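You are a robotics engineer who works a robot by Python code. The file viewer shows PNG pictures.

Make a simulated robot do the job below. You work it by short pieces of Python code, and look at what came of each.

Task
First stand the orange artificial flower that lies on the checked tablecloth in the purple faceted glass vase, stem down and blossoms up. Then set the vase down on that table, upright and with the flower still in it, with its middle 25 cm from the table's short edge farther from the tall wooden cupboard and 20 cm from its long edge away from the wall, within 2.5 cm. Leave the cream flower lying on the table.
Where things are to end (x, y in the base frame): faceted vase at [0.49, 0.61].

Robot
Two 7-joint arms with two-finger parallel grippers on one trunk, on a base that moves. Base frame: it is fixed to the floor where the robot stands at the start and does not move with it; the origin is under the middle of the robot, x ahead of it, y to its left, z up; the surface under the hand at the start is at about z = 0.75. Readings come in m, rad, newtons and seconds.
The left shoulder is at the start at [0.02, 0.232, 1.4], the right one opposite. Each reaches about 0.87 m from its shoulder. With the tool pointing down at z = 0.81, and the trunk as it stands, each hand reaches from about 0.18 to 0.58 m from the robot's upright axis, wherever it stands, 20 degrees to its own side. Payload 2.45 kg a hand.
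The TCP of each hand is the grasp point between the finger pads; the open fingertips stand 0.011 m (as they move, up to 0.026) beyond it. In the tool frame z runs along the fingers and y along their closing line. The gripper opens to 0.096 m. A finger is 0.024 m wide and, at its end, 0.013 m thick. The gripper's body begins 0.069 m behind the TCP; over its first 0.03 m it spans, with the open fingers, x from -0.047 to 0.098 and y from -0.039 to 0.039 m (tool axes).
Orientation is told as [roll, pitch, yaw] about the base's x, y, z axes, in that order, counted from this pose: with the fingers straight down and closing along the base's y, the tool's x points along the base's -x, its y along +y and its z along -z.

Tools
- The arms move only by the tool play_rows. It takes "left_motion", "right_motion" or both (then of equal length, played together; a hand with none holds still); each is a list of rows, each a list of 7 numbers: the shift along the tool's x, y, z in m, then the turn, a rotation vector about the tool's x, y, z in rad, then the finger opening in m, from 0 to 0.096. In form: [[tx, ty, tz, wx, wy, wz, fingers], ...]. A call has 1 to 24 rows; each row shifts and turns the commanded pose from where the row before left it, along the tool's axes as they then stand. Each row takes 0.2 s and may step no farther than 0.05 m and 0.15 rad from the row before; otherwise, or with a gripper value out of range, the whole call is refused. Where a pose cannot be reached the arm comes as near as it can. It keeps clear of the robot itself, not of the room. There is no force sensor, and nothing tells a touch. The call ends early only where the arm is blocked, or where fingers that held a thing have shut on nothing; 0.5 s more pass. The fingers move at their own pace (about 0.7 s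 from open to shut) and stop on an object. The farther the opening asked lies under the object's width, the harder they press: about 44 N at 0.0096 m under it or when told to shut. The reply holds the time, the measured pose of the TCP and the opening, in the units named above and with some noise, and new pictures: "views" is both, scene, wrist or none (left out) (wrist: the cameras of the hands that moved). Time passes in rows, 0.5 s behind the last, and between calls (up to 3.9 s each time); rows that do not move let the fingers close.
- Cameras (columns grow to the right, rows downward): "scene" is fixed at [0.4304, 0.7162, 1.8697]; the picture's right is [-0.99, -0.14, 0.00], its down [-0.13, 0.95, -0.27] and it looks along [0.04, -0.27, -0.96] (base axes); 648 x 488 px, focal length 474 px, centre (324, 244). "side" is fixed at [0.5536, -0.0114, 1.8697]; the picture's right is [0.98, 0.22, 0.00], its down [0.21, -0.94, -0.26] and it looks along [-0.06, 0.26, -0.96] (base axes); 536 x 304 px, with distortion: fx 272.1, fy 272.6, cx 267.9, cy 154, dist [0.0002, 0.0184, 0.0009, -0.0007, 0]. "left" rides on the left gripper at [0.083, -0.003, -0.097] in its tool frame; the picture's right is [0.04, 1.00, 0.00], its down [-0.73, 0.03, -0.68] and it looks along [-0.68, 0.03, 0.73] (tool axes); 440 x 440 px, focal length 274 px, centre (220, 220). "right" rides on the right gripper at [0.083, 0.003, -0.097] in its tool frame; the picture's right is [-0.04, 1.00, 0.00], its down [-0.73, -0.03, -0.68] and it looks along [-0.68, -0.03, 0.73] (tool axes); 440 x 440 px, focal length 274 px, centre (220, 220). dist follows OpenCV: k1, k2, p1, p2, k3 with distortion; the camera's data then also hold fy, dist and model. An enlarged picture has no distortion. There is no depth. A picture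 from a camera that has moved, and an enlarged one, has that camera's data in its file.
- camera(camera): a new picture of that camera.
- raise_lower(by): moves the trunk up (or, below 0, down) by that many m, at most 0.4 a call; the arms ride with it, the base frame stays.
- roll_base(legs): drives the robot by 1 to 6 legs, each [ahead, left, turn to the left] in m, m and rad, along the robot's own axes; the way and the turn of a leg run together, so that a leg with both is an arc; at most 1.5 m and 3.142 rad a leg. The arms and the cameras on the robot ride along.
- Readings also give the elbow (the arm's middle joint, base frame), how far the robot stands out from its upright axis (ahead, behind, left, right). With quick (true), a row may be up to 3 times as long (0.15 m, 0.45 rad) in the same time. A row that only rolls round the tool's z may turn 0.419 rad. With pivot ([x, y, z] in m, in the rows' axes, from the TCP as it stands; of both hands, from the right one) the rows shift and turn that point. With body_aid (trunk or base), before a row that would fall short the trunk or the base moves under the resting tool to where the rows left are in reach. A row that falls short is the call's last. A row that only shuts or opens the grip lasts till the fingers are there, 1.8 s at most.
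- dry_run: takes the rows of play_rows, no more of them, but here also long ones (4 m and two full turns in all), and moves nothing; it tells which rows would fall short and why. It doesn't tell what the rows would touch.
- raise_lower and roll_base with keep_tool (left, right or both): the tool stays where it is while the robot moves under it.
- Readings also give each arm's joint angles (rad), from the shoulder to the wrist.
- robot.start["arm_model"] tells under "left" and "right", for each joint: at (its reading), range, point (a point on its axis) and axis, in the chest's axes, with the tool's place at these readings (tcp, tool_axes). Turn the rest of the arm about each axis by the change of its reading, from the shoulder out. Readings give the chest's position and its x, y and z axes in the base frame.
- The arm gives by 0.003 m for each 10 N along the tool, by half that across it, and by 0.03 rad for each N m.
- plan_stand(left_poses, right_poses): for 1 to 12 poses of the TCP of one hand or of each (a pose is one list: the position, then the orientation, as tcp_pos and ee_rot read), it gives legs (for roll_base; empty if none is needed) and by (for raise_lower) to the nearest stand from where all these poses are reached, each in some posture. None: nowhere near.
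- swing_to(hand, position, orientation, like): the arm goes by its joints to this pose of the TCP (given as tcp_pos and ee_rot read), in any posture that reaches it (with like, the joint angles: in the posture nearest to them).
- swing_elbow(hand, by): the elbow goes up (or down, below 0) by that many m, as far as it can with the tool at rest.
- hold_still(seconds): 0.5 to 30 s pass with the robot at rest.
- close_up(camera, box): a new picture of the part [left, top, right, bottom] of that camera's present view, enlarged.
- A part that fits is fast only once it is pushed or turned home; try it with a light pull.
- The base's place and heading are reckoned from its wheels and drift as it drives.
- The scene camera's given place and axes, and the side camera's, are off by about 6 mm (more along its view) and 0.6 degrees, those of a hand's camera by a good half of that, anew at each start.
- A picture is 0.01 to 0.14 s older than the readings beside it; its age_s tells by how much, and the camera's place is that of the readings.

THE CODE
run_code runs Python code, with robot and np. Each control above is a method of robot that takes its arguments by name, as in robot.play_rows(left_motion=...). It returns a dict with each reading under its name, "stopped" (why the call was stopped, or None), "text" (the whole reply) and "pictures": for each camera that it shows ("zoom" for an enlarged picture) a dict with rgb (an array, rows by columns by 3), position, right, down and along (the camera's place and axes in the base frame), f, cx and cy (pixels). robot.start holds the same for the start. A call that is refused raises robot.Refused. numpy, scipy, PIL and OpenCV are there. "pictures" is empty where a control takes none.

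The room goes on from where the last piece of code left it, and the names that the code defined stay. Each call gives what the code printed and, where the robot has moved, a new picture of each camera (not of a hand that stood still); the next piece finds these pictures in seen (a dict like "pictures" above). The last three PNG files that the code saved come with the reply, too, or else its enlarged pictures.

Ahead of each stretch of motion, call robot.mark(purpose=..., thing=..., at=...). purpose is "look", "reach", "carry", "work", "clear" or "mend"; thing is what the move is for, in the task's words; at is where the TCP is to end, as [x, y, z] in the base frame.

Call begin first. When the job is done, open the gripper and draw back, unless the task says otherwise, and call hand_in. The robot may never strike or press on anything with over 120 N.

Request:
begin()

```text
The code runs in /workdir/runs/start0.
time_s: 0.0
left_tcp_pos: [0.3922, 0.3991, 1.0744]
left_ee_rot: [0.0, 0.003, -0.001]
left_opening: 0.0962
left_joint angles: [0.426, 1.166, -0.536, 1.957, 1.199, -1.639, 0.564]
left_elbow: [0.1072, 0.5419, 1.2767]
right_tcp_pos: [0.4489, 0.054, 1.053]
right_ee_rot: [-0.002, 0.002, 0.0]
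right_opening: 0.096
right_joint angles: [0.712, -0.079, -0.827, 1.477, 0.506, -1.995, 0.944]
right_elbow: [0.2562, -0.1814, 1.1534]
trunk travel left (down, up): [-0.567, 0.0]
robot x, y, heading: [-0.0011, -0.0037, -0.001]
stands out: [0.502, 0.276, 0.625, 0.292]
chest position: [0.0042, 0.0047, 1.399]
chest axes: [[1.0, 0.0, -0.0022], [0.0, 1.0, -0.0031], [0.0022, 0.0031, 1.0]]
at 0 s; pictures: scene, right, left, side
```

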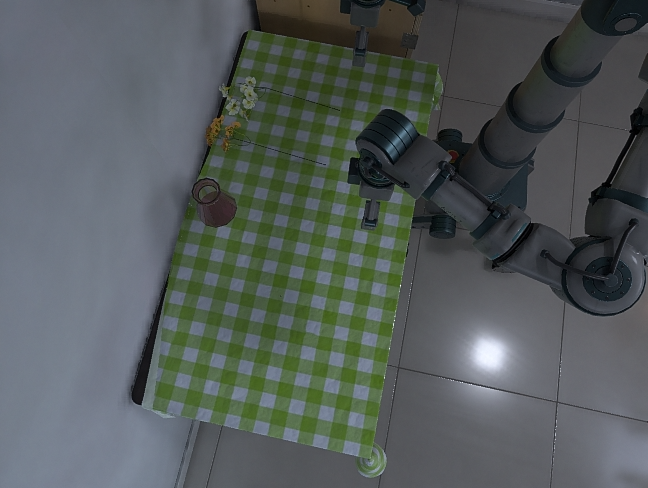

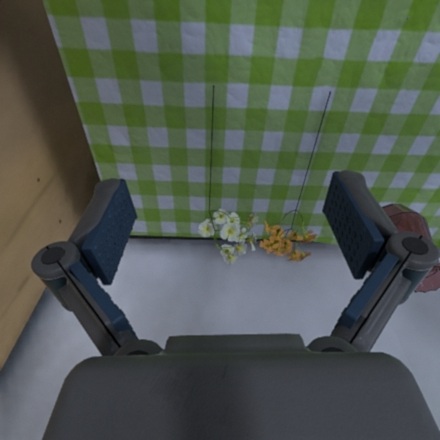

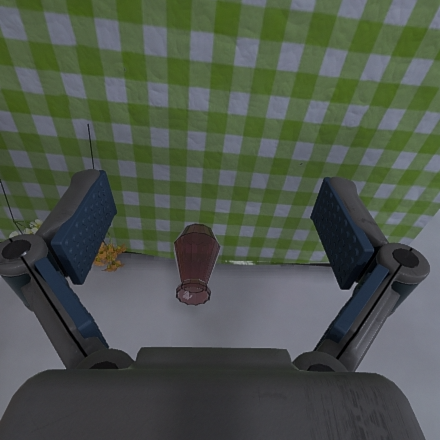

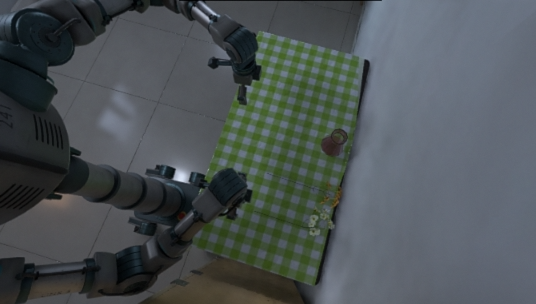

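```python
from PIL import Image
import cv2, json
print(robot.start.keys())
print(robot.start['arm_model'])
P0=robot.start['pictures']
for k,v in P0.items():
    print(k,{a:b for a,b in v.items() if a!='rgb'})
Z={}
Z['s_fl']=robot.close_up(camera='scene',box=[185,60,355,190])['pictures']['zoom']
Z['s_vase']=robot.close_up(camera='scene',box=[170,160,260,240])['pictures']['zoom']
Z['side']=robot.close_up(camera='side',box=[250,110,380,250])['pictures']['zoom']
for k,v in Z.items():
    print(k,v['rgb'].shape,{a:b for a,b in v.items() if a!='rgb'})
```

```text
dict_keys(['stopped', 'text', 'time_s', 'left_tcp_pos', 'left_ee_rot', 'left_opening', 'left_joint angles', 'left_elbow', 'right_tcp_pos', 'right_ee_rot', 'right_opening', 'right_joint angles', 'right_elbow', 'trunk travel left (down, up)', 'robot x, y, heading', 'stands out', 'chest position', 'chest axes', 'pictures', 'arm_model'])
{'left': {'at': [0.42638, 1.16518, -0.53599, 1.95651, 1.19922, -1.63974, 0.56287], 'range': [[-1.15192, 2.96706], [-0.40143, 2.56563], [-2.56563, 2.56563], [0.03491, 2.51327], [-2.86234, 2.86234], [-2.00713, 2.00713], [-3.00197, 3.00197]], 'point': [[0.0155, 0.1571, 0.0018], [0.0155, 0.2281, 0.002], [0.0324, 0.3228, -0.0347], [0.1016, 0.5377, -0.1223], [0.203, 0.5073, -0.126], [0.3847, 0.3926, -0.111], [0.3849, 0.3929, -0.166]], 'axis': [[0.0, -1.0, -0.0031], [0.9092, -0.0013, 0.4164], [-0.1643, -0.92, 0.3559], [-0.1354, -0.3363, -0.932], [-0.8435, 0.5326, -0.0697], [-0.5335, -0.8458, -0.0068], [-0.0043, -0.0053, 1.0]], 'slides': [False, False, False, False, False, False, False], 'tcp': [0.3856, 0.3937, -0.3176], 'tool_axes': [[-1.0, -0.0001, -0.0043], [-0.0001, 1.0, 0.0053], [0.0043, 0.0053, -1.0]]}, 'right': {'at': [0.71297, -0.07784, -0.82746, 1.47672, 0.50649, -1.99404, 0.94492], 'range':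 [[-1.15192, 2.96706], [-0.40143, 2.56563], [-2.56563, 2.56563], [0.03491, 2.51327], [-2.86234, 2.86234], [-2.00713, 2.00713], [-3.00197, 3.00197]], 'point': [[0.0155, -0.1657, 0.0008], [0.0155, -0.2367, 0.0005], [0.0829, -0.2285, -0.0769], [0.2545, -0.1869, -0.2426], [0.327, -0.1119, -0.2245], [0.4416, 0.0468, -0.1347], [0.4419, 0.0471, -0.1897]], 'axis': [[0.0, -1.0, -0.0031], [-0.7544, 0.002, -0.6564], [0.6545, 0.0801, -0.7518], [0.5899, -0.6761, 0.4415], [0.5323, 0.7368, 0.417], [0.8104, -0.5859, 0.0006], [0.0045, 0.0051, -1.0]], 'slides': [False, False, False, False, False, False, False], 'tcp': [0.4426, 0.0479, -0.3413], 'tool_axes': [[-1.0, 0.0, -0.0045], [0.0, 1.0, 0.0051], [0.0045, 0.0051, -1.0]]}}
scene {'position': array([0.4304, 0.7162, 1.8697]), 'right': array([-0.9907, -0.1362,  0.    ]), 'down': array([-0.131 ,  0.9528, -0.274 ]), 'along': array([ 0.0373, -0.2714, -0.9617]), 'f': 473.6, 'cx': 324.0, 'cy': 244.0, 'age_s': 0.075}
right {'position': array([0.3669, 0.0579, 1.1498]), 'right': array([ 4.100e-02,  9.992e-01, -2.000e-04]), 'down': array([ 0.7335, -0.0299,  0.679 ]), 'along': array([ 0.6785, -0.028 , -0.7341]), 'f': 274.0, 'cx': 220.0, 'cy': 220.0, 'age_s': 0.078}
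left {'position': array([0.3101, 0.3967, 1.1737]), 'right': array([-4.010e-02,  9.992e-01, -5.000e-04]), 'down': array([0.7346, 0.0299, 0.6779]), 'along': array([ 0.6773,  0.0268, -0.7352]), 'f': 274.0, 'cx': 220.0, 'cy': 220.0, 'age_s': 0.076}
side {'position': array([ 0.5536, -0.0114,  1.8697]), 'right': array([0.9752, 0.2215, 0.    ]), 'down': array([ 0.2137, -0.9407, -0.2634]), 'along': array([-0.0583,  0.2568, -0.9647]), 'f': 272.1, 'cx': 267.9, 'cy': 154.0, 'fy': 272.6, 'dist': array([ 0.0002,  0.0184,  0.0009, -0.0007,  0.    ]), 'model': 'radial', 'age_s': 0.082}
s_fl (488, 648, 3) {'position': array([0.4304, 0.7162, 1.8697]), 'right': array([-0.9907, -0.1362,  0.    ]), 'down': array([-0.131 ,  0.9528, -0.274 ]), 'along': array([ 0.0373, -0.2714, -0.9617]), 'f': 1778.0, 'cx': 526.7, 'cy': 690.7, 'age_s': 0.075}
s_vase (488, 648, 3) {'position': array([0.4304, 0.7162, 1.8697]), 'right': array([-0.9907, -0.1362,  0.    ]), 'down': array([-0.131 ,  0.9528, -0.274 ]), 'along': array([ 0.0373, -0.2714, -0.9617]), 'f': 2889.2, 'cx': 988.9, 'cy': 512.4, 'age_s': 0.075}
side (306, 536, 3) {'position': array([ 0.5536, -0.0114,  1.8697]), 'right': array([0.9752, 0.2215, 0.    ]), 'down': array([ 0.2137, -0.9407, -0.2634]), 'along': array([-0.0583,  0.2568, -0.9647]), 'f': 596.8, 'cx': 164.5, 'cy': 96.3, 'age_s': 0.082}
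at 0 s; pictures: 002_zoom.png, 003_zoom.png, 004_zoom.png
```

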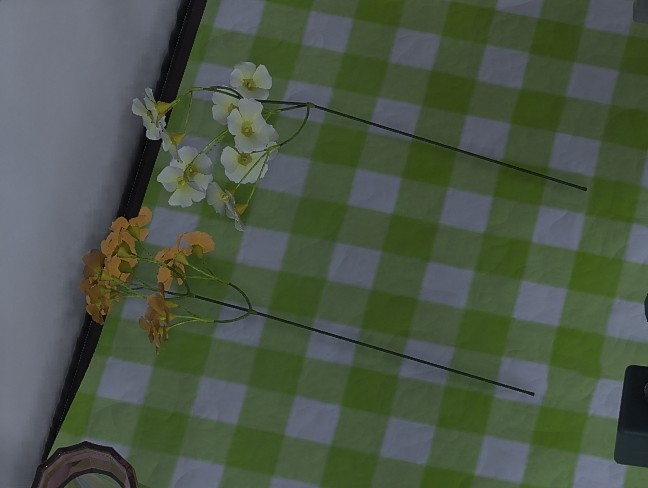

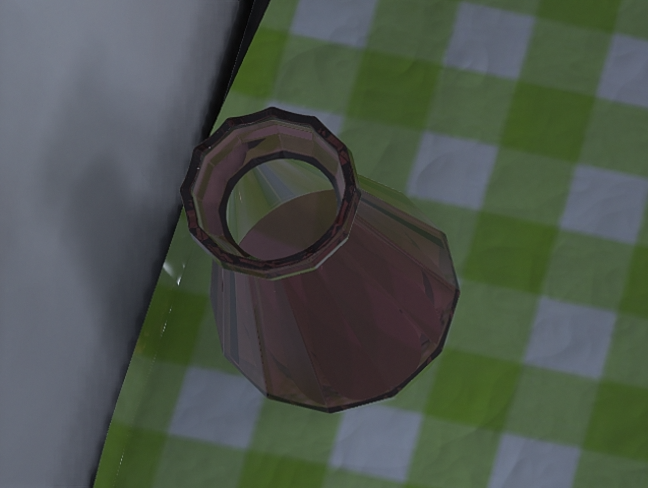

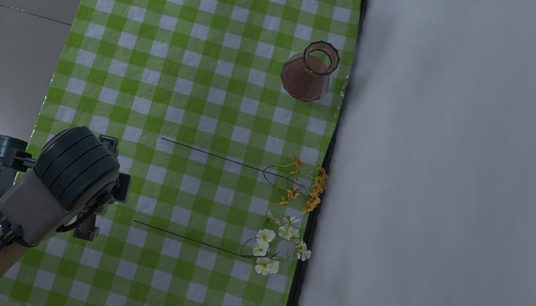

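```python
Z['l_vase']=robot.close_up(camera='left',box=[145,210,250,315])['pictures']['zoom']
Z['r_fl']=robot.close_up(camera='right',box=[190,80,380,270])['pictures']['zoom']
Z['side_v']=robot.close_up(camera='side',box=[300,120,370,160])['pictures']['zoom']
for k in ['l_vase','r_fl','side_v']:
    v=Z[k];print(k,v['rgb'].shape,{a:b for a,b in v.items() if a!='rgb'})
```

```text
l_vase (440, 440, 3) {'position': array([0.3101, 0.3967, 1.1737]), 'right': array([-4.010e-02,  9.992e-01, -5.000e-04]), 'down': array([0.7346, 0.0299, 0.6779]), 'along': array([ 0.6773,  0.0268, -0.7352]), 'f': 1148.2, 'cx': 314.3, 'cy': 41.9, 'age_s': 0.076}
r_fl (440, 440, 3) {'position': array([0.3669, 0.0579, 1.1498]), 'right': array([ 4.100e-02,  9.992e-01, -2.000e-04]), 'down': array([ 0.7335, -0.0299,  0.679 ]), 'along': array([ 0.6785, -0.028 , -0.7341]), 'f': 634.5, 'cx': 69.5, 'cy': 324.2, 'age_s': 0.078}
side_v (306, 536, 3) {'position': array([ 0.5536, -0.0114,  1.8697]), 'right': array([0.9752, 0.2215, 0.    ]), 'down': array([ 0.2137, -0.9407, -0.2634]), 'along': array([-0.0583,  0.2568, -0.9647]), 'f': 2081.7, 'cx': -245.8, 'cy': 260.0, 'age_s': 0.082}
at 0 s; pictures: 005_zoom.png, 006_zoom.png, 007_zoom.png
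```

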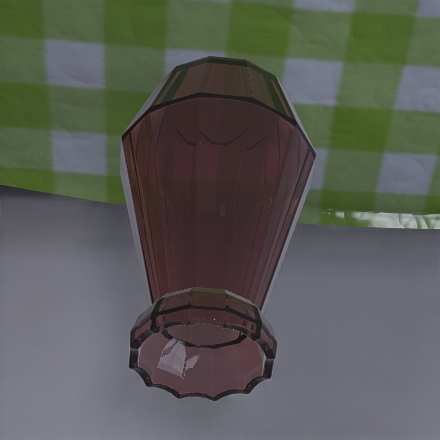

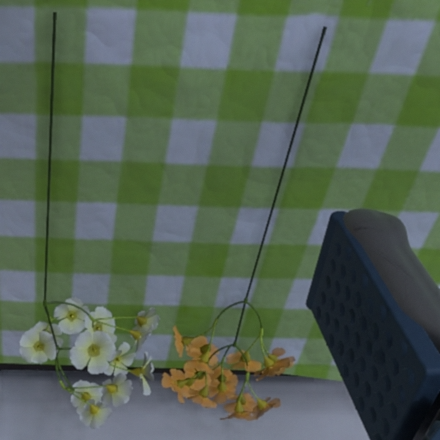

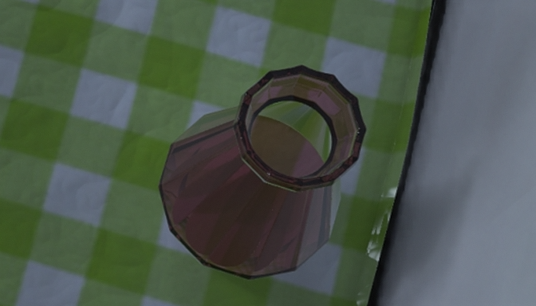

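```python
from scipy.spatial.transform import Rotation as Rot
np.set_printoptions(precision=4,suppress=True)
def ray(c,u,v):
    if 'dist' in c and c.get('dist') is not None:
        K=np.array([[c['f'],0,c['cx']],[0,c.get('fy',c['f']),c['cy']],[0,0,1]])
        x,y=cv2.undistortPoints(np.array([[[u,v]]],float),K,np.array(c['dist']))[0,0]
    else:
        x=(u-c['cx'])/c['f'];y=(v-c['cy'])/c.get('fy',c['f'])
    d=x*np.array(c['right'])+y*np.array(c['down'])+np.array(c['along'])
    return np.array(c['position']),d/np.linalg.norm(d)
def onz(c,u,v,z):
    o,d=ray(c,u,v);return o+d*(z-o[2])/d[2]
def tri(*obs):
    A=np.zeros((3,3));b=np.zeros(3);R=[]
    for c,u,v in obs:
        o,d=ray(c,u,v);M=np.eye(3)-np.outer(d,d);A+=M;b+=M@o;R.append((o,M))
    p=np.linalg.solve(A,b)
    return p,[round(float(np.linalg.norm(M@(p-o))),4) for o,M in R]
def proj(c,p):
    q=np.array(p)-c['position'];z=q@c['along']
    return np.array([c['cx']+c['f']*(q@c['right'])/z,c['cy']+c.get('fy',c['f'])*(q@c['down'])/z]).T
print('stem end',tri((Z['s_fl'],534,394),(Z['r_fl'],324,27),(Z['side'],161,138),(P0['left'],89,124)))
print('stem end',tri((Z['s_fl'],534,394),(Z['r_fl'],324,27)))
print('stem end',tri((P0['left'],89,124),(Z['r_fl'],324,27)))
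print('fork',tri((Z['s_fl'],252,312),(Z['r_fl'],246,301),(Z['side'],263,171)))
print('cream end',tri((Z['s_fl'],587,189),(Z['r_fl'],55,12),(Z['side'],134,221),(P0['left'],1,180)))
print('cream fork',tri((Z['s_fl'],310,105),(Z['r_fl'],45,302),(Z['side'],241,256)))
print('rim',tri((Z['s_vase'],270,191),(Z['side_v'],302,127),(Z['l_vase'],202,360)))
print('neck',tri((Z['s_vase'],282,209),(Z['side_v'],291,137)))
print('belly',tri((Z['s_vase'],335,293),(Z['side_v'],250,193),(Z['l_vase'],218,148)))
for n,uv in dict(a=(247,31),b=(438,65),c=(371,458),d=(142,406),e=(132,402)).items():
    print(n,onz(P0['scene'],*uv,0.75))
```

```text
stem end (array([0.4966, 0.2001, 0.7644]), [0.0036, 0.001, 0.0026, 0.0025])
stem end (array([0.4956, 0.1981, 0.7676]), [0.0011, 0.0011])
stem end (array([0.4966, 0.2008, 0.7609]), [0.0001, 0.0001])
fork (array([0.6909, 0.1773, 0.7862]), [0.0043, 0.0051, 0.0037])
cream end (array([0.4959, 0.0601, 0.8251]), [0.0203, 0.0342, 0.0227, 0.0627])
cream fork (array([0.6779, 0.0227, 0.7961]), [0.0059, 0.0069, 0.0042])
rim (array([0.7381, 0.3656, 0.9114]), [0.0029, 0.0029, 0.0023])
neck (array([0.7364, 0.3653, 0.9012]), [0.0014, 0.0014])
belly (array([0.7384, 0.3651, 0.7961]), [0.0057, 0.0054, 0.0055])
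a [ 0.774  -0.1889  0.75  ]
b [ 0.2325 -0.1506  0.75  ]
c [0.3064 0.8664 0.75  ]
d [0.8263 0.8296 0.75  ]
e [0.8506 0.8243 0.75  ]
at 0 s; pictures: none, as the robot has not moved
```

```python
def tiles(cam,x0,y0,x1,y1,w,h):
    out=[]
    for y in range(y0,y1,h-6):
        for x in range(x0,x1,w-6):
            W,H={'scene':(648,488),'side':(536,304)}.get(cam,(440,440))
            xx=min(x,W-w);yy=min(y,H-h)
            out.append(robot.close_up(camera=cam,box=[xx,yy,xx+w,yy+h])['pictures']['zoom'])
    return out
T={}
T['scene']=tiles('scene',130,20,440,460,216,162)
T['side']=tiles('side',190,25,360,285,178,101)
T['left']=tiles('left',0,0,430,270,222,222)
T['right']=tiles('right',0,0,430,210,222,222)
res=0.001
xs=np.arange(0.2,0.9,res);ys=np.arange(-0.22,0.9,res)
def ortho(tl,z):
    X,Y=np.meshgrid(xs,ys);Pn=np.stack([X.ravel(),Y.ravel(),np.full(X.size,z)],1)
    out=np.zeros(X.shape+(3,),np.uint8)
    for c in tl:
        uv=proj(c,Pn).reshape(X.shape+(2,)).astype(np.float32)-0.5
        h,w=c['rgb'].shape[:2]
        m=(uv[...,0]>1)&(uv[...,0]<w-2)&(uv[...,1]>1)&(uv[...,1]<h-2)
        r=cv2.remap(c['rgb'],uv[...,0],uv[...,1],cv2.INTER_LINEAR)
        out[m]=r[m]
    return out
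O={k:ortho(v,0.755) for k,v in T.items()}
Image.fromarray(np.hstack([O['scene'],O['side']])).save('o1.png')
Image.fromarray(np.hstack([O['left'],O['right']])).save('o2.png')
```

```text
at 0 s; pictures: o1.png, o2.png
```

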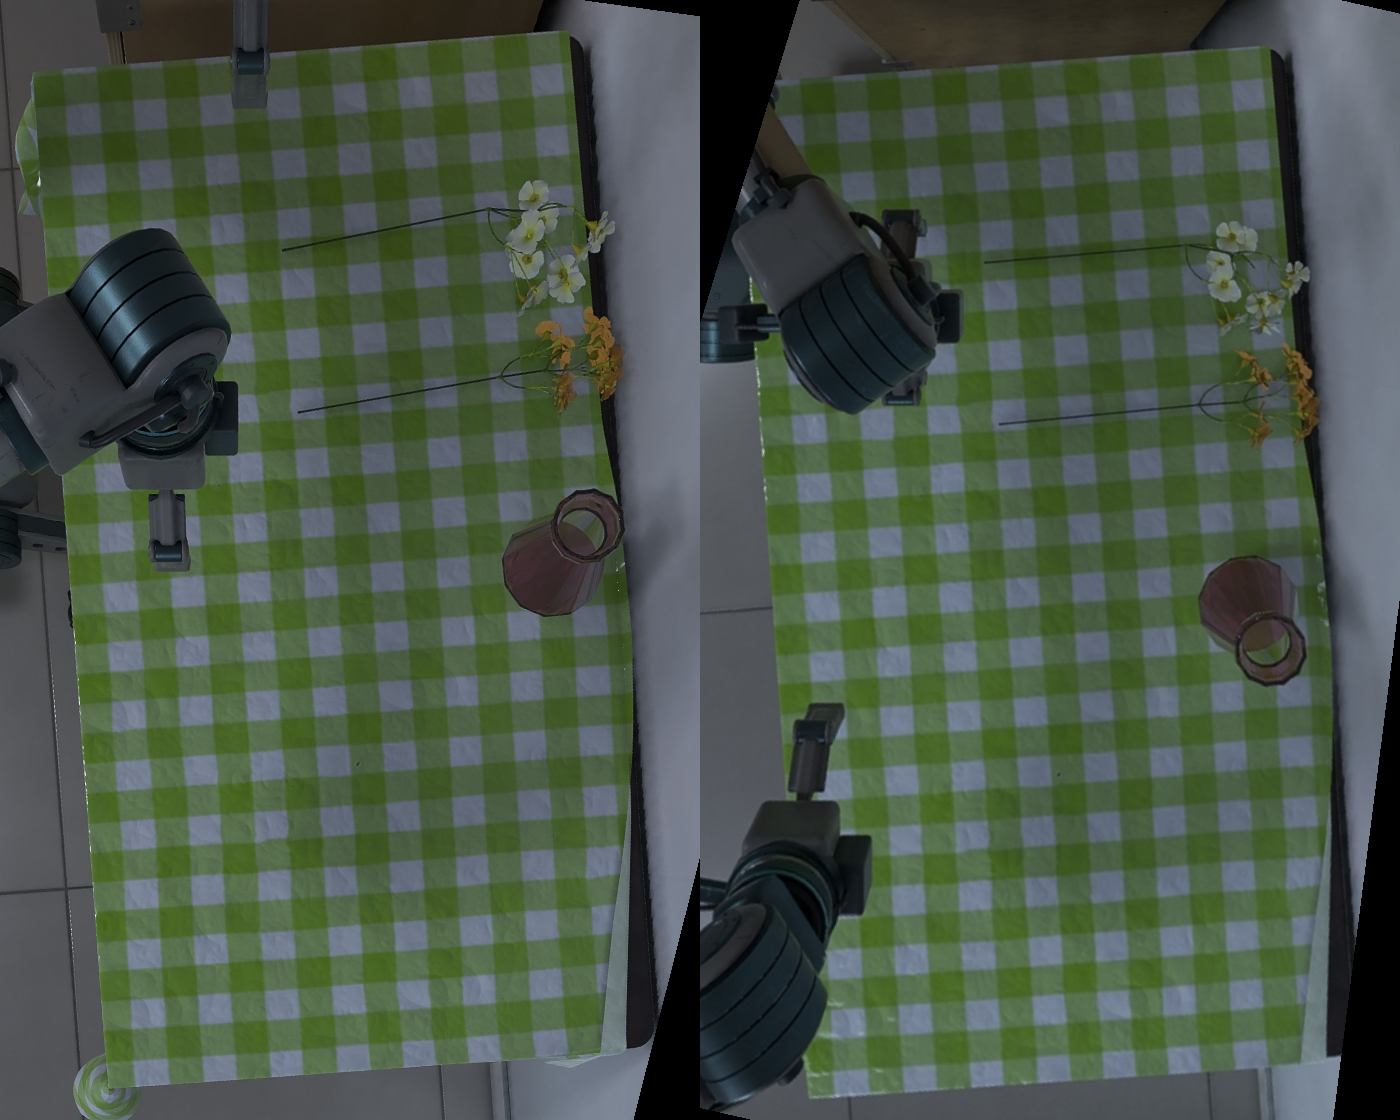

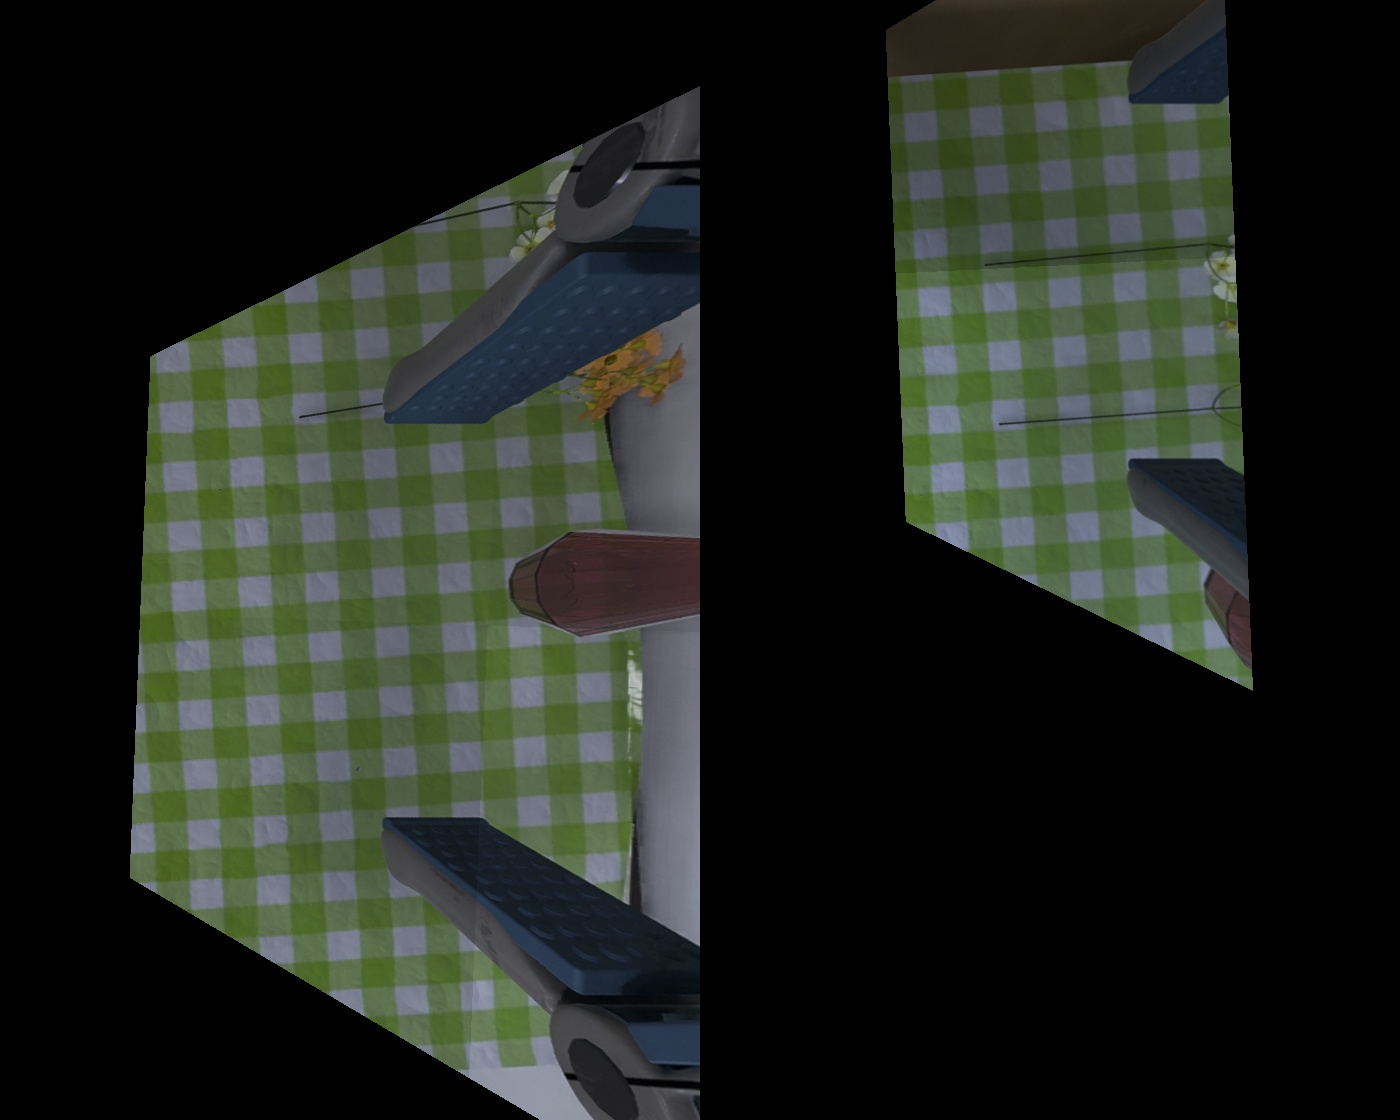

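```python
from scipy import ndimage as ndi
from scipy.optimize import least_squares
def squares(im):
    f=cv2.GaussianBlur(im.astype(np.float32),(0,0),1.0)
    r=f[...,2]/(f[...,1]+1)
    m=(r>0.86)&(f[...,1]>35)
    m=ndi.binary_opening(ndi.binary_closing(m,iterations=2),iterations=2)
    L,n=ndi.label(m);out=[]
    for i,s in enumerate(ndi.find_objects(L)):
        mm=L[s]==i+1;a=mm.sum();h,w=mm.shape
        if 750<a<1150 and 27<h<37 and 29<w<39:
            cy,cx=ndi.center_of_mass(mm);out.append([xs[0]+(cx+s[1].start)*res,ys[0]+(cy+s[0].start)*res])
    return np.array(out)
SQ={k:squares(v) for k,v in O.items()}
print({k:len(v) for k,v in SQ.items()})
pts=[];obs=[]
cams=['left','right','scene','side']
for ci,k in enumerate(cams):
    for p in SQ[k]:
        j=None
        if pts:
            d=np.linalg.norm(np.array(pts)-p,axis=1)
            if d.min()<0.022:j=int(d.argmin())
        if j is None: pts.append(p);j=len(pts)-1
        d=np.r_[p,0.755]-T[k][0]['position'];obs.append((ci,j,d/np.linalg.norm(d)))
pts=np.array(pts)
oc=np.array([o[0] for o in obs]);oj=np.array([o[1] for o in obs]);od=np.array([o[2] for o in obs])
C0=np.array([T[k][0]['position'] for k in cams])
sp=np.array([.002,.002,.005,.005]);sr=np.radians([.25,.25,.4,.4])
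def resid(x):
    dp=x[:12].reshape(4,3);dr=x[12:24].reshape(4,3);z=x[24];Q=x[25:].reshape(-1,2)
    o=(C0+dp)[oc];d=Rot.from_rotvec(dr[oc]).apply(od)
    h=o+d*((z-o[:,2])/d[:,2])[:,None]
    e=((h[:,:2]-Q[oj])/0.0004).ravel()
    e=np.sign(e)*np.sqrt(2*(np.sqrt(1+e**2)-1))
    return np.r_[e,(dp/sp[:,None]).ravel(),(dr/sr[:,None]).ravel(),(z-0.75)/0.02]
s=least_squares(resid,np.r_[np.zeros(24),0.755,pts.ravel()],x_scale=0.001)
x=s.x;cov=np.linalg.inv(s.jac.T@s.jac)
print(x[:12].reshape(4,3),np.degrees(x[12:24].reshape(4,3)),x[24],np.sqrt(cov[24,24]),np.std(s.fun[:-25])*0.4)
COR={k:(x[3*i:3*i+3],x[12+3*i:15+3*i]) for i,k in enumerate(cams)}
ZT=x[24];QS=x[25:].reshape(-1,2)
def cor(c,k):
    dp,dr=COR[k];R=Rot.from_rotvec(dr);c=dict(c);c['position']=c['position']+dp
    for a in ['right','down','along']:c[a]=R.apply(c[a])
    return c
sf=cor(Z['s_fl'],'scene');rf=cor(Z['r_fl'],'right');sd=cor(Z['side'],'side');l0=cor(P0['left'],'left')
sv=cor(Z['s_vase'],'scene');dv=cor(Z['side_v'],'side');lv=cor(Z['l_vase'],'left')
print('stem end',tri((sf,534,394),(rf,324,27),(sd,161,138),(l0,89,124)))
print('fork',tri((sf,252,312),(rf,246,301),(sd,263,171)))
print('rim',tri((sv,270,191),(dv,302,127),(lv,202,360)))
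print('neck',tri((sv,282,209),(dv,291,137)))
print('belly',tri((sv,335,293),(dv,250,193),(lv,218,148)))
```

```text
{'scene': 97, 'side': 97, 'left': 61, 'right': 34}
[[ 0.0018  0.0022 -0.0029]
 [-0.0021 -0.0025  0.004 ]
 [ 0.0029  0.0008 -0.0037]
 [-0.0005  0.001  -0.0032]] [[ 0.1703  0.05    0.0142]
 [-0.0958 -0.1894  0.0689]
 [ 0.2873  0.1774  0.3107]
 [-0.092  -0.0594  0.1674]] 0.7545094135475348 0.002431168863706258 0.09918802688516212
stem end (array([0.499 , 0.2021, 0.7547]), [0.0007, 0.0005, 0.0009, 0.0009])
fork (array([0.6948, 0.1798, 0.7781]), [0.0, 0.0, 0.0])
rim (array([0.74  , 0.3695, 0.9048]), [0.0007, 0.0005, 0.0005])
neck (array([0.7393, 0.3697, 0.8869]), [0.0, 0.0])
belly (array([0.7407, 0.3691, 0.7881]), [0.0027, 0.0024, 0.0025])
at 0 s; pictures: none, as the robot has not moved
```

```python
R0=np.diag([-1.,1,-1])
def Rof(rpy): return Rot.from_euler('xyz',rpy).as_matrix()@R0
def rpyof(R): return Rot.from_matrix(R@R0.T).as_euler('xyz')
def RYP(yaw,pitch): # pitch: degrees the fingers tilt forward from straight down
    return Rot.from_euler('z',yaw,degrees=True).as_matrix()@Rot.from_euler('y',-pitch,degrees=True).as_matrix()@R0
def pose(p,R): return [float(a) for a in list(p)+list(rpyof(R))]
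sc=cor(P0['scene'],'scene')
print('wall foot',onz(sc,199,422,0),onz(sc,184,488,0),onz(sc,192,422,0.08),onz(sc,177,488,0.08))
print('wheels',onz(sc,437,138,0.05),onz(sc,430,225,0.05),onz(sc,412,222,0.1))
E=np.array([0.499,0.2021,0.7555]);F=np.array([0.6948,0.1798,0.7781]);u=(F-E)/np.linalg.norm(F-E)
print(u,np.linalg.norm(F-E),np.degrees(np.arctan2(u[1],u[0])),np.degrees(np.arcsin(u[2])))
G=E+0.172*u
V=np.array([0.740,0.3695])
ps=[pose(G+[0,0,0.01],RYP(-6.5,6.5)),pose([*V,1.11],RYP(0,89)),pose([*V,0.935],RYP(0,89)),pose([*V,0.875],RYP(0,70)),pose([0.49,0.61,0.875],RYP(30,70))]
print(robot.plan_stand(left_poses=ps)['text'])
print(robot.plan_stand(left_poses=ps[:1])['text'])
print(robot.plan_stand(left_poses=ps[1:])['text'])
def circ(c,ctr,r,im,col=(255,255,0)):
    t=np.linspace(0,2*np.pi,60);p=np.array(ctr)+r*np.stack([np.cos(t),np.sin(t),0*t],1)
    for q in proj(c,p): cv2.circle(im,(int(q[0]),int(q[1])),1,col,-1)
ims=[]
for c in (sv,dv,lv):
    im=np.clip(c['rgb']*1.7,0,255).astype(np.uint8)
    for z,r in[(0.905,0.031),(0.887,0.0215),(0.785,0.047),(0.7545,0.033)]: circ(c,[*V,z],r,im)
    ims.append(np.pad(im,((0,488-im.shape[0]),(0,0),(0,0))))
Image.fromarray(np.hstack(ims)).save('v.png')
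a=robot.close_up(camera='scene',box=[380,40,648,260])['pictures']['zoom']['rgb']
b=robot.close_up(camera='side',box=[40,140,300,290])['pictures']['zoom']['rgb']
Image.fromarray(np.clip(np.hstack([a,np.pad(b,((0,a.shape[0]-b.shape[0]),(0,0),(0,0)))])*1.8,0,255).astype(np.uint8)).save('b.png')
```

```text
wall foot [0.8636 0.9437 0.    ] [0.8697 1.1685 0.    ] [0.8697 0.9375 0.08  ] [0.8747 1.1525 0.08  ]
wheels [ 0.0917 -0.3164  0.05  ] [0.0893 0.0754 0.05  ] [0.1698 0.0908 0.1   ]
[ 0.9871 -0.1124  0.1139] 0.1983574803227748 -6.49751795158133 6.542242145432631
legs: [[0.075, 0.0, 0.0], [0.0, 0.0, -0.262]]
by: -0.2
legs: [[0.075, 0.0, 0.0], [0.0, 0.0, -0.262]]
by: -0.2
legs: []
by: -0.4
at 0 s; pictures: scene, side, v.png, b.png
```

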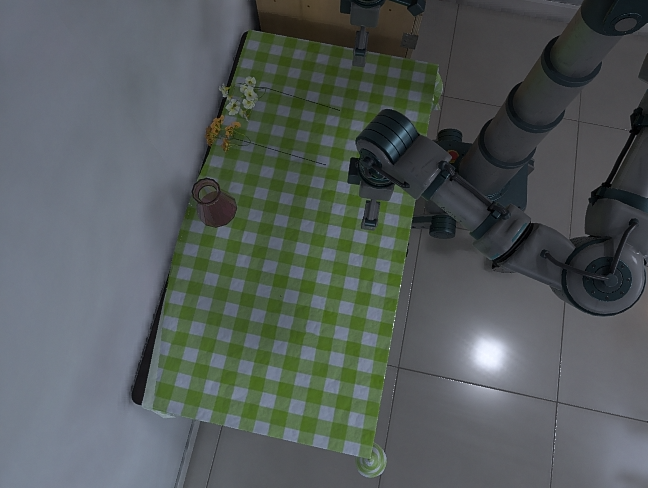

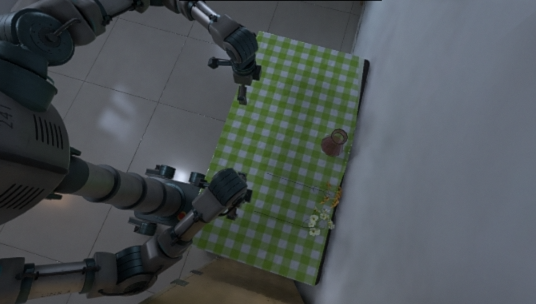

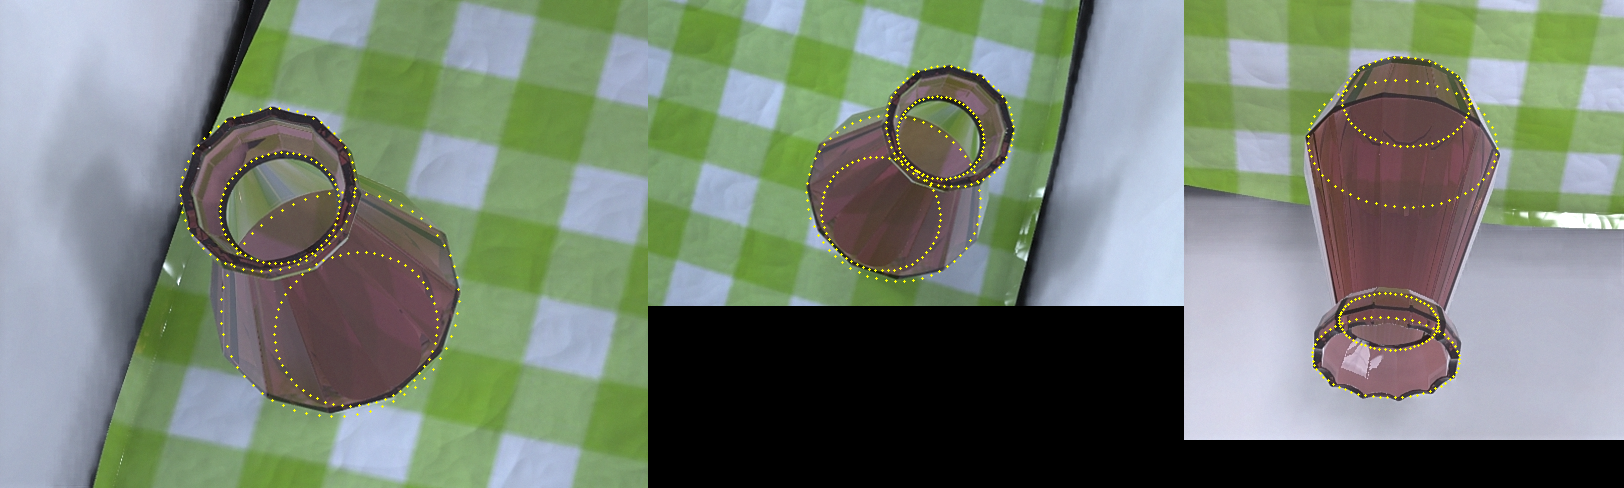

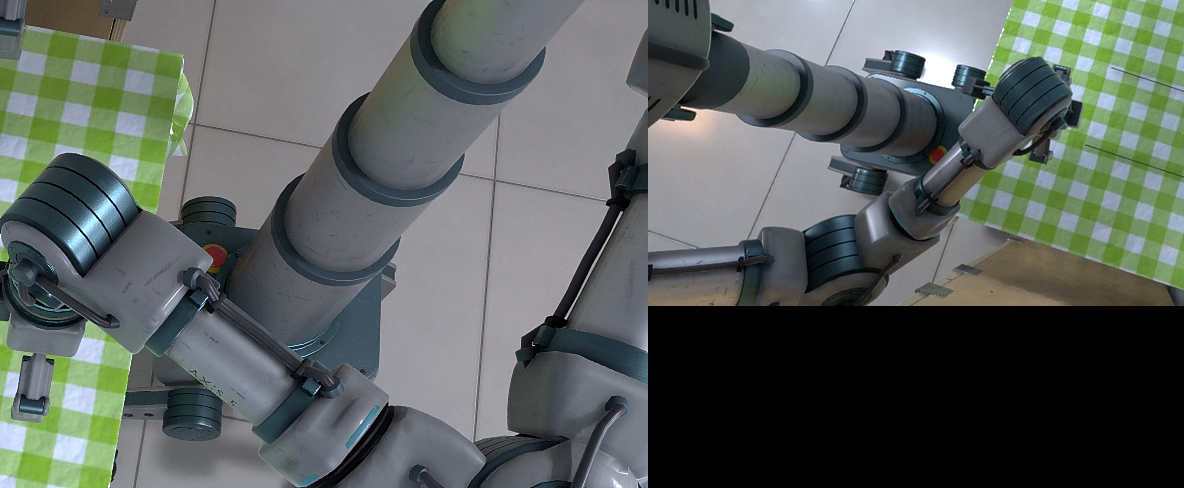

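```python
sd0=cor(P0['side'],'side')
print('hinge',tri((sc,409,41),(sd0,197,271)),tri((sc,418,8),(sd0,180,282)))
AM=robot.start['arm_model']
def fk(h,q):
    m=AM[h];R=np.eye(3);t=np.zeros(3);P=[]
    for i in range(7):
        a=np.array(m['axis'][i]);a=a/np.linalg.norm(a);p=np.array(m['point'][i]);P.append(R@p+t)
        Ri=Rot.from_rotvec(a*(q[i]-m['at'][i])).as_matrix()
        t=R@(p-Ri@p)+t;R=R@Ri
    return R@np.array(m['tcp'])+t,R@np.array(m['tool_axes']).T,np.array(P)
def rows_from(p,R,path):
    out=[]
    for p1,R1,g in path:
        out.append([float(a) for a in list(R.T@(np.array(p1)-p))+list(Rot.from_matrix(R.T@R1).as_rotvec())+[g]]);p=np.array(p1);R=R1
    return out
def ease(n,k=0.5):
    t=np.arange(1,n+1)/n;return (1-k)*t+k*(3*t**2-2*t**3)
def line(p,R,p1,R1,n,g0,g1=None,k=0.5):
    g1=g0 if g1 is None else g1
    w=Rot.from_matrix(R.T@R1).as_rotvec();p=np.array(p);p1=np.array(p1)
    return [(p+(p1-p)*s,R@Rot.from_rotvec(w*s).as_matrix(),g0+(g1-g0)*s) for s in ease(n,k)]
def cur(r,h): return np.array(r[h+'_tcp_pos']),Rof(r[h+'_ee_rot'])
pl,Rl=cur(robot.start,'left');pr,Rr=cur(robot.start,'right')
dz=np.array([0,0,0.25])
path=[([0.635,0.187,0.87]+dz,RYP(-6.5,12),0.04),(G+[0,0,0.01]+dz,RYP(-6.5,12),0.04),([0.65,0.2,0.90]+dz,RYP(-3,25),0.04),([0.70,0.3,1.10]+dz,RYP(15,80),0.04),([*V,1.11]+dz,RYP(25,95),0.04),([*V,0.935]+dz,RYP(25,92),0.04),([*V,0.875]+dz,RYP(25,75),0.04),([0.6,0.5,0.92]+dz,RYP(35,75),0.04),([0.49,0.61,0.875]+dz,RYP(45,75),0.04)]
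d=robot.dry_run(left_motion=rows_from(pl,Rl,path));print(d)
d=robot.dry_run(right_motion=rows_from(pr,Rr,[([0.42,0.02,1.15],RYP(40,45),0.096)]));print(d)
```

```text
hinge (array([ 0.3209, -0.2291,  0.7212]), [0.0001, 0.0001]) (array([ 0.3063, -0.2532,  0.8266]), [0.0114, 0.0114])
{'stopped': None, 'text': 'every row is in reach', 'every row is in reach': '', 'pictures': {}}
{'stopped': None, 'text': 'every row is in reach', 'every row is in reach': '', 'pictures': {}}
at 0 s; pictures: scene, side
```

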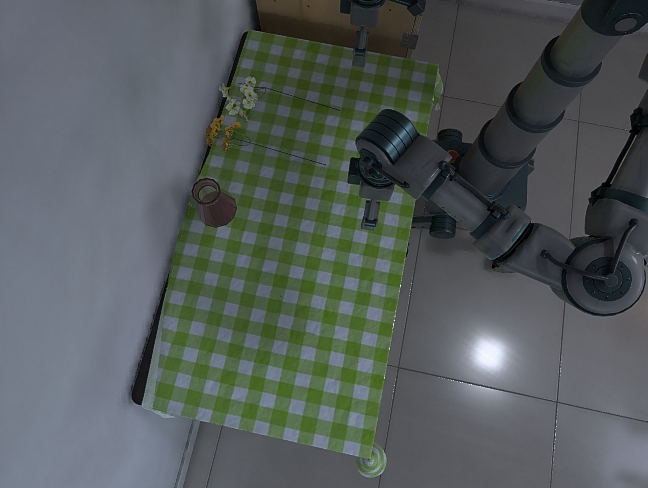

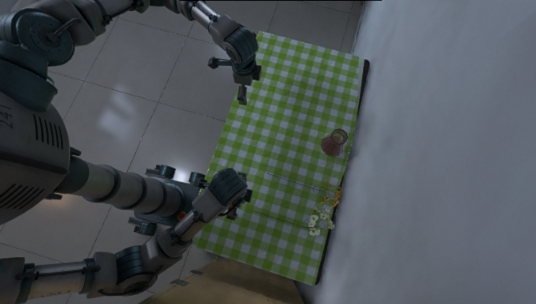

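```python
def sim(h,q,path,chest):
    q=np.array(q,float);out=[]
    for p1,R1,g in path:
        for it in range(30):
            p,R,P=fk(h,q);e=np.r_[np.array(p1)-chest-p,Rot.from_matrix(R1@R.T).as_rotvec()]
            if np.linalg.norm(e)<1e-4:break
            J=np.zeros((6,7))
            for i in range(7):
                d=np.zeros(7);d[i]=1e-5;p2,R2,_=fk(h,q+d);J[:,i]=np.r_[p2-p,Rot.from_matrix(R2@R.T).as_rotvec()]/1e-5
            q+=0.6*J.T@np.linalg.solve(J@J.T+1e-5*np.eye(6),e)
        out.append((q.copy(),P[3]+chest,P[5]+chest))
    return out
ch=np.array(robot.start['chest position'])+[0,0,-0.005]
pathR=line(pr,Rr,[0.42,0.05,1.15],RYP(32,50),12,0.096)
pathL=line(pl,Rl,[0.645,0.186,1.115],RYP(-6.5,12),12,0.096,0.045)
for h,pa in(('right',pathR),('left',pathL)):
    for q,e,w in sim(h,robot.start[h+'_joint angles'],pa,ch)[::2]:print(h,q.round(2),e.round(3),w.round(3))
print(robot.dry_run(left_motion=rows_from(pl,Rl,pathL),right_motion=rows_from(pr,Rr,pathR))['text'])
```

```text
right [ 0.71 -0.07 -0.84  1.51  0.5  -1.99  0.93] [ 0.259 -0.185  1.151] [0.439 0.051 1.264]
right [ 0.69 -0.01 -0.88  1.66  0.46 -1.95  0.9 ] [ 0.254 -0.203  1.144] [0.408 0.041 1.276]
right [ 0.67  0.06 -0.93  1.83  0.41 -1.88  0.86] [ 0.249 -0.227  1.137] [0.372 0.026 1.286]
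right [ 0.65  0.14 -0.97  1.99  0.34 -1.78  0.82] [ 0.243 -0.253  1.133] [0.337 0.007 1.29 ]
right [ 0.64  0.21 -1.01  2.11  0.27 -1.66  0.77] [ 0.236 -0.279  1.131] [ 0.309 -0.012  1.289]
right [ 0.62  0.28 -1.04  2.19  0.22 -1.55  0.73] [ 0.23 -0.3   1.13] [ 0.291 -0.028  1.285]
left [ 0.48  1.1  -0.56  1.92  1.17 -1.67  0.55] [0.121 0.533 1.26 ] [0.404 0.388 1.283]
left [ 0.6   0.97 -0.61  1.85  1.1  -1.74  0.56] [0.159 0.506 1.239] [0.435 0.356 1.289]
left [ 0.73  0.81 -0.68  1.73  1.02 -1.77  0.55] [0.205 0.469 1.227] [0.476 0.316 1.296]
left [ 0.86  0.65 -0.74  1.57  0.94 -1.76  0.52] [0.25  0.425 1.227] [0.519 0.273 1.304]
left [ 0.96  0.51 -0.79  1.39  0.88 -1.71  0.47] [0.287 0.381 1.237] [0.56  0.233 1.311]
left [ 1.05  0.39 -0.82  1.21  0.83 -1.65  0.42] [0.313 0.342 1.252] [0.591 0.201 1.315]
every row is in reach
at 0 s; pictures: scene, side
```

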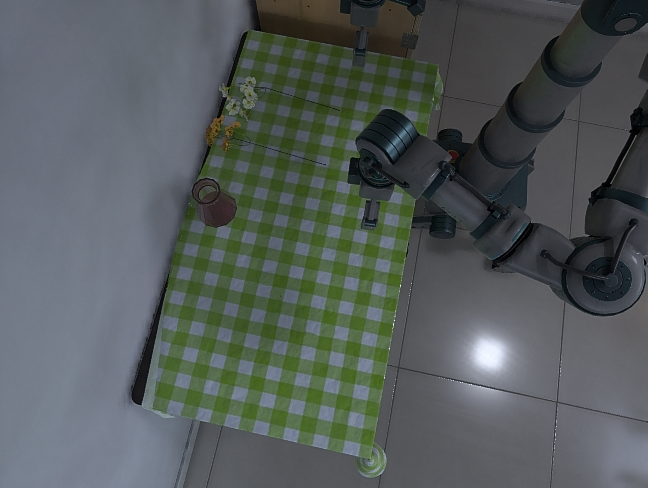

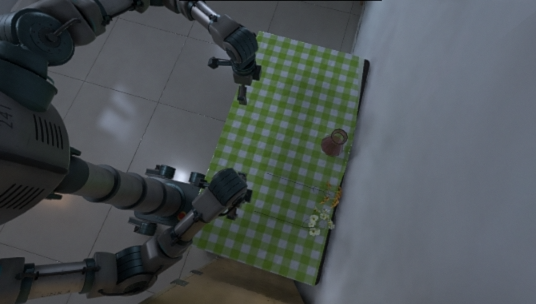

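```python
za=robot.close_up(camera='scene',box=[340,0,460,90])['pictures']['zoom']
zb=robot.close_up(camera='side',box=[80,219,230,304])['pictures']['zoom']
def gam(a,g=0.55): return (255*(a/255.)**g).astype(np.uint8)
Image.fromarray(gam(za['rgb'])).save('a.png');Image.fromarray(cv2.resize(gam(zb['rgb']),None,fx=2,fy=2,interpolation=cv2.INTER_CUBIC)).save('b.png')
Image.fromarray(gam(P0['right']['rgb'])).save('c.png')
```

```text
at 0 s; pictures: a.png, b.png, c.png
```

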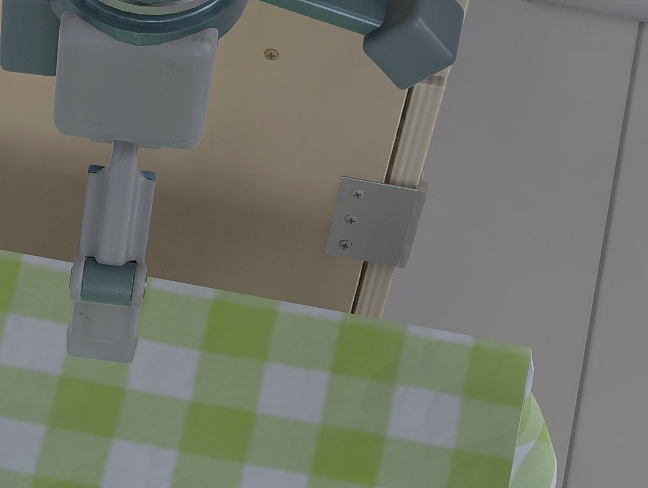

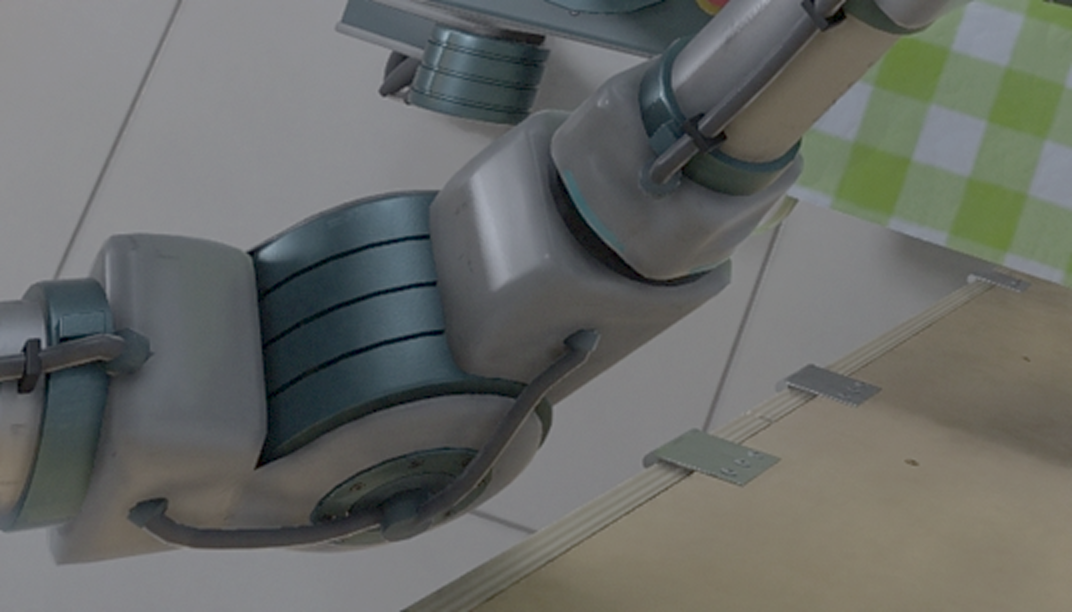

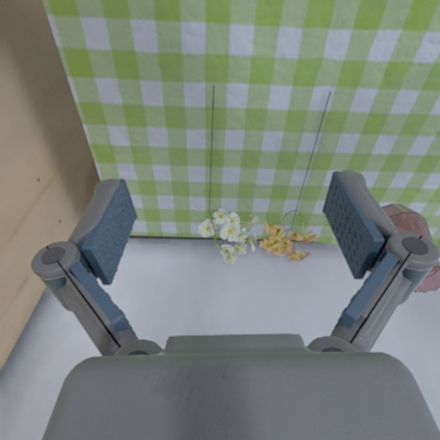

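```python
a_=cor(za,'scene');b_=cor(zb,'side')
print('screw',tri((a_,271,54),(b_,912/2,463/2)))
print('hinge',tri((a_,425,185),(b_,780/2,384/2)))
print('gap',tri((a_,447,78),(b_,752/2,410/2)))
def Rtool_tcp(w,R): return np.array(w)+0.2066*R[:,2]
for w,yp in [((0.446,0.055,1.26),(0,60)),((0.40,0.08,1.24),(0,70)),((0.38,0.06,1.22),(0,75)),((0.33,0.03,1.2),(10,75)),((0.3,0.02,1.19),(25,75))]:
    Rt=RYP(*yp)
    pa=[(Rtool_tcp(p,R),R,g) for p,R,g in line(pr-0.2066*Rr[:,2],Rr,w,Rt,12,0.096)]
    print(w,pa[-1][0])
    for q,e,ww in sim('right',robot.start['right_joint angles'],pa,ch)[2::3]:print('  ',q.round(2),e.round(3),ww.round(3))
```

```text
screw (array([ 0.3891, -0.2403,  0.8166]), [0.0001, 0.0001])
hinge (array([ 0.2988, -0.2345,  0.7461]), [0.0002, 0.0002])
gap (array([ 0.3041, -0.2345,  0.8203]), [0.0018, 0.0018])
(0.446, 0.055, 1.26) [0.6249 0.055  1.1567]
   [ 0.76 -0.06 -0.88  1.46  0.39 -1.85  0.93] [ 0.269 -0.189  1.161] [0.449 0.054 1.26 ]
   [ 0.8  -0.02 -0.95  1.46  0.22 -1.64  0.95] [ 0.279 -0.2    1.17 ] [0.448 0.055 1.26 ]
   [ 0.85  0.01 -1.02  1.47  0.02 -1.47  1.01] [ 0.288 -0.209  1.18 ] [0.447 0.055 1.26 ]
   [ 0.87  0.03 -1.06  1.47 -0.14 -1.36  1.08] [ 0.294 -0.215  1.186] [0.446 0.055 1.26 ]
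(0.4, 0.08, 1.24) [0.5941 0.08   1.1693]
   [ 0.75 -0.05 -0.9   1.48  0.37 -1.83  0.95] [ 0.266 -0.189  1.157] [0.439 0.06  1.256]
   [ 0.78 -0.02 -1.01  1.5   0.13 -1.62  1.01] [ 0.273 -0.199  1.163] [0.425 0.067 1.25 ]
   [ 0.82  0.01 -1.11  1.53 -0.13 -1.46  1.11] [ 0.28  -0.206  1.171] [0.41  0.075 1.244]
   [ 0.84  0.02 -1.17  1.54 -0.34 -1.39  1.21] [ 0.285 -0.21   1.176] [0.4  0.08 1.24]
(0.38, 0.06, 1.22) [0.5796 0.06   1.1665]
   [ 0.73 -0.04 -0.91  1.5   0.35 -1.82  0.95] [ 0.263 -0.194  1.154] [0.435 0.056 1.252]
   [ 0.75  0.02 -1.02  1.56  0.1  -1.6   1.02] [ 0.267 -0.212  1.155] [0.415 0.057 1.24 ]
   [ 0.78  0.07 -1.13  1.61 -0.21 -1.44  1.15] [ 0.271 -0.226  1.159] [0.394 0.059 1.228]
   [ 0.79  0.09 -1.2   1.64 -0.45 -1.38  1.25] [ 0.273 -0.234  1.161] [0.38 0.06 1.22]
(0.33, 0.03, 1.2) [0.5265 0.0647 1.1465]
   [ 0.7  -0.02 -0.91  1.55  0.36 -1.81  0.93] [ 0.257 -0.201  1.146] [0.425 0.049 1.247]
   [ 0.69  0.07 -1.03  1.67  0.11 -1.56  0.98] [ 0.251 -0.23   1.139] [0.39  0.042 1.23 ]
   [ 0.67  0.15 -1.14  1.77 -0.21 -1.37  1.08] [ 0.245 -0.254  1.135] [0.354 0.035 1.212]
   [ 0.66  0.19 -1.2   1.83 -0.47 -1.28  1.17] [ 0.24  -0.268  1.132] [0.33 0.03 1.2 ]
(0.3, 0.02, 1.19) [0.4809 0.1043 1.1365]
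   [ 0.69 -0.01 -0.91  1.57  0.38 -1.79  0.9 ] [ 0.252 -0.203  1.142] [0.419 0.047 1.245]
   [ 0.65  0.09 -1.03  1.72  0.15 -1.49  0.9 ] [ 0.24  -0.235  1.13 ] [0.375 0.037 1.225]
   [ 0.6   0.17 -1.13  1.85 -0.15 -1.23  0.96] [ 0.226 -0.262  1.12 ] [0.33  0.027 1.204]
   [ 0.56  0.21 -1.19  1.92 -0.41 -1.07  1.02] [ 0.213 -0.276  1.113] [0.3  0.02 1.19]
at 0 s; pictures: none, as the robot has not moved
```

```python
dz=np.array([0,0,0.22])
path=[([0.65,0.185,0.86]+dz,RYP(-6.5,12),0.04),(G+[0,0,0.005]+dz,RYP(-6.5,12),0.04),([0.65,0.2,0.90]+dz,RYP(-3,25),0.04),([0.70,0.3,1.10]+dz,RYP(15,80),0.04),([*V,1.11]+dz,RYP(25,95),0.04),([*V,0.935]+dz,RYP(25,92),0.04),([*V,0.875]+dz,RYP(25,75),0.04),([0.6,0.5,0.92]+dz,RYP(35,75),0.04),([0.49,0.61,0.875]+dz,RYP(45,75),0.04)]
t=robot.dry_run(left_motion=rows_from(pl,Rl,path))['text'];print(t)
if t.startswith('every'):
    pathL=line(pl,Rl,*path[0][:2],10,0.096,0.045)
    robot.mark(purpose='reach',thing='orange artificial flower',at=[0.65,0.185,1.08])
    r=robot.play_rows(left_motion=rows_from(pl,Rl,pathL));print(r['text'])
    zb=robot.close_up(camera='side',box=[80,219,230,304])['pictures']['zoom']
    Image.fromarray(cv2.resize(gam(zb['rgb']),None,fx=2,fy=2,interpolation=cv2.INTER_CUBIC)).save('b.png')
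```

```text
every row is in reach
time_s: 3.3
left_tcp_pos: [0.6486, 0.1848, 1.0841]
left_ee_rot: [0.0, -0.211, -0.115]
left_opening: 0.0448
left_joint angles: [1.03, 0.33, -0.831, 1.115, 0.775, -1.569, 0.393]
left_elbow: [0.3174, 0.3228, 1.2434]
right_tcp_pos: [0.4488, 0.0543, 1.0529]
right_ee_rot: [-0.002, 0.002, 0.0]
right_opening: 0.096
right_joint angles: [0.714, -0.082, -0.831, 1.477, 0.504, -1.997, 0.949]
right_elbow: [0.2574, -0.1813, 1.1575]
left joints allow a turn about the tool's z of: [3.491, -3.316]
trunk travel left (down, up): [-0.567, 0.0]
robot x, y, heading: [-0.0011, -0.0037, -0.001]
stands out: [0.68, 0.276, 0.406, 0.293]
chest position: [0.0047, 0.002, 1.3987]
chest axes: [[1.0, -0.0001, -0.0032], [0.0, 1.0, -0.0015], [0.0032, 0.0015, 1.0]]
at 3 s; pictures: scene, left, side, b.png
```

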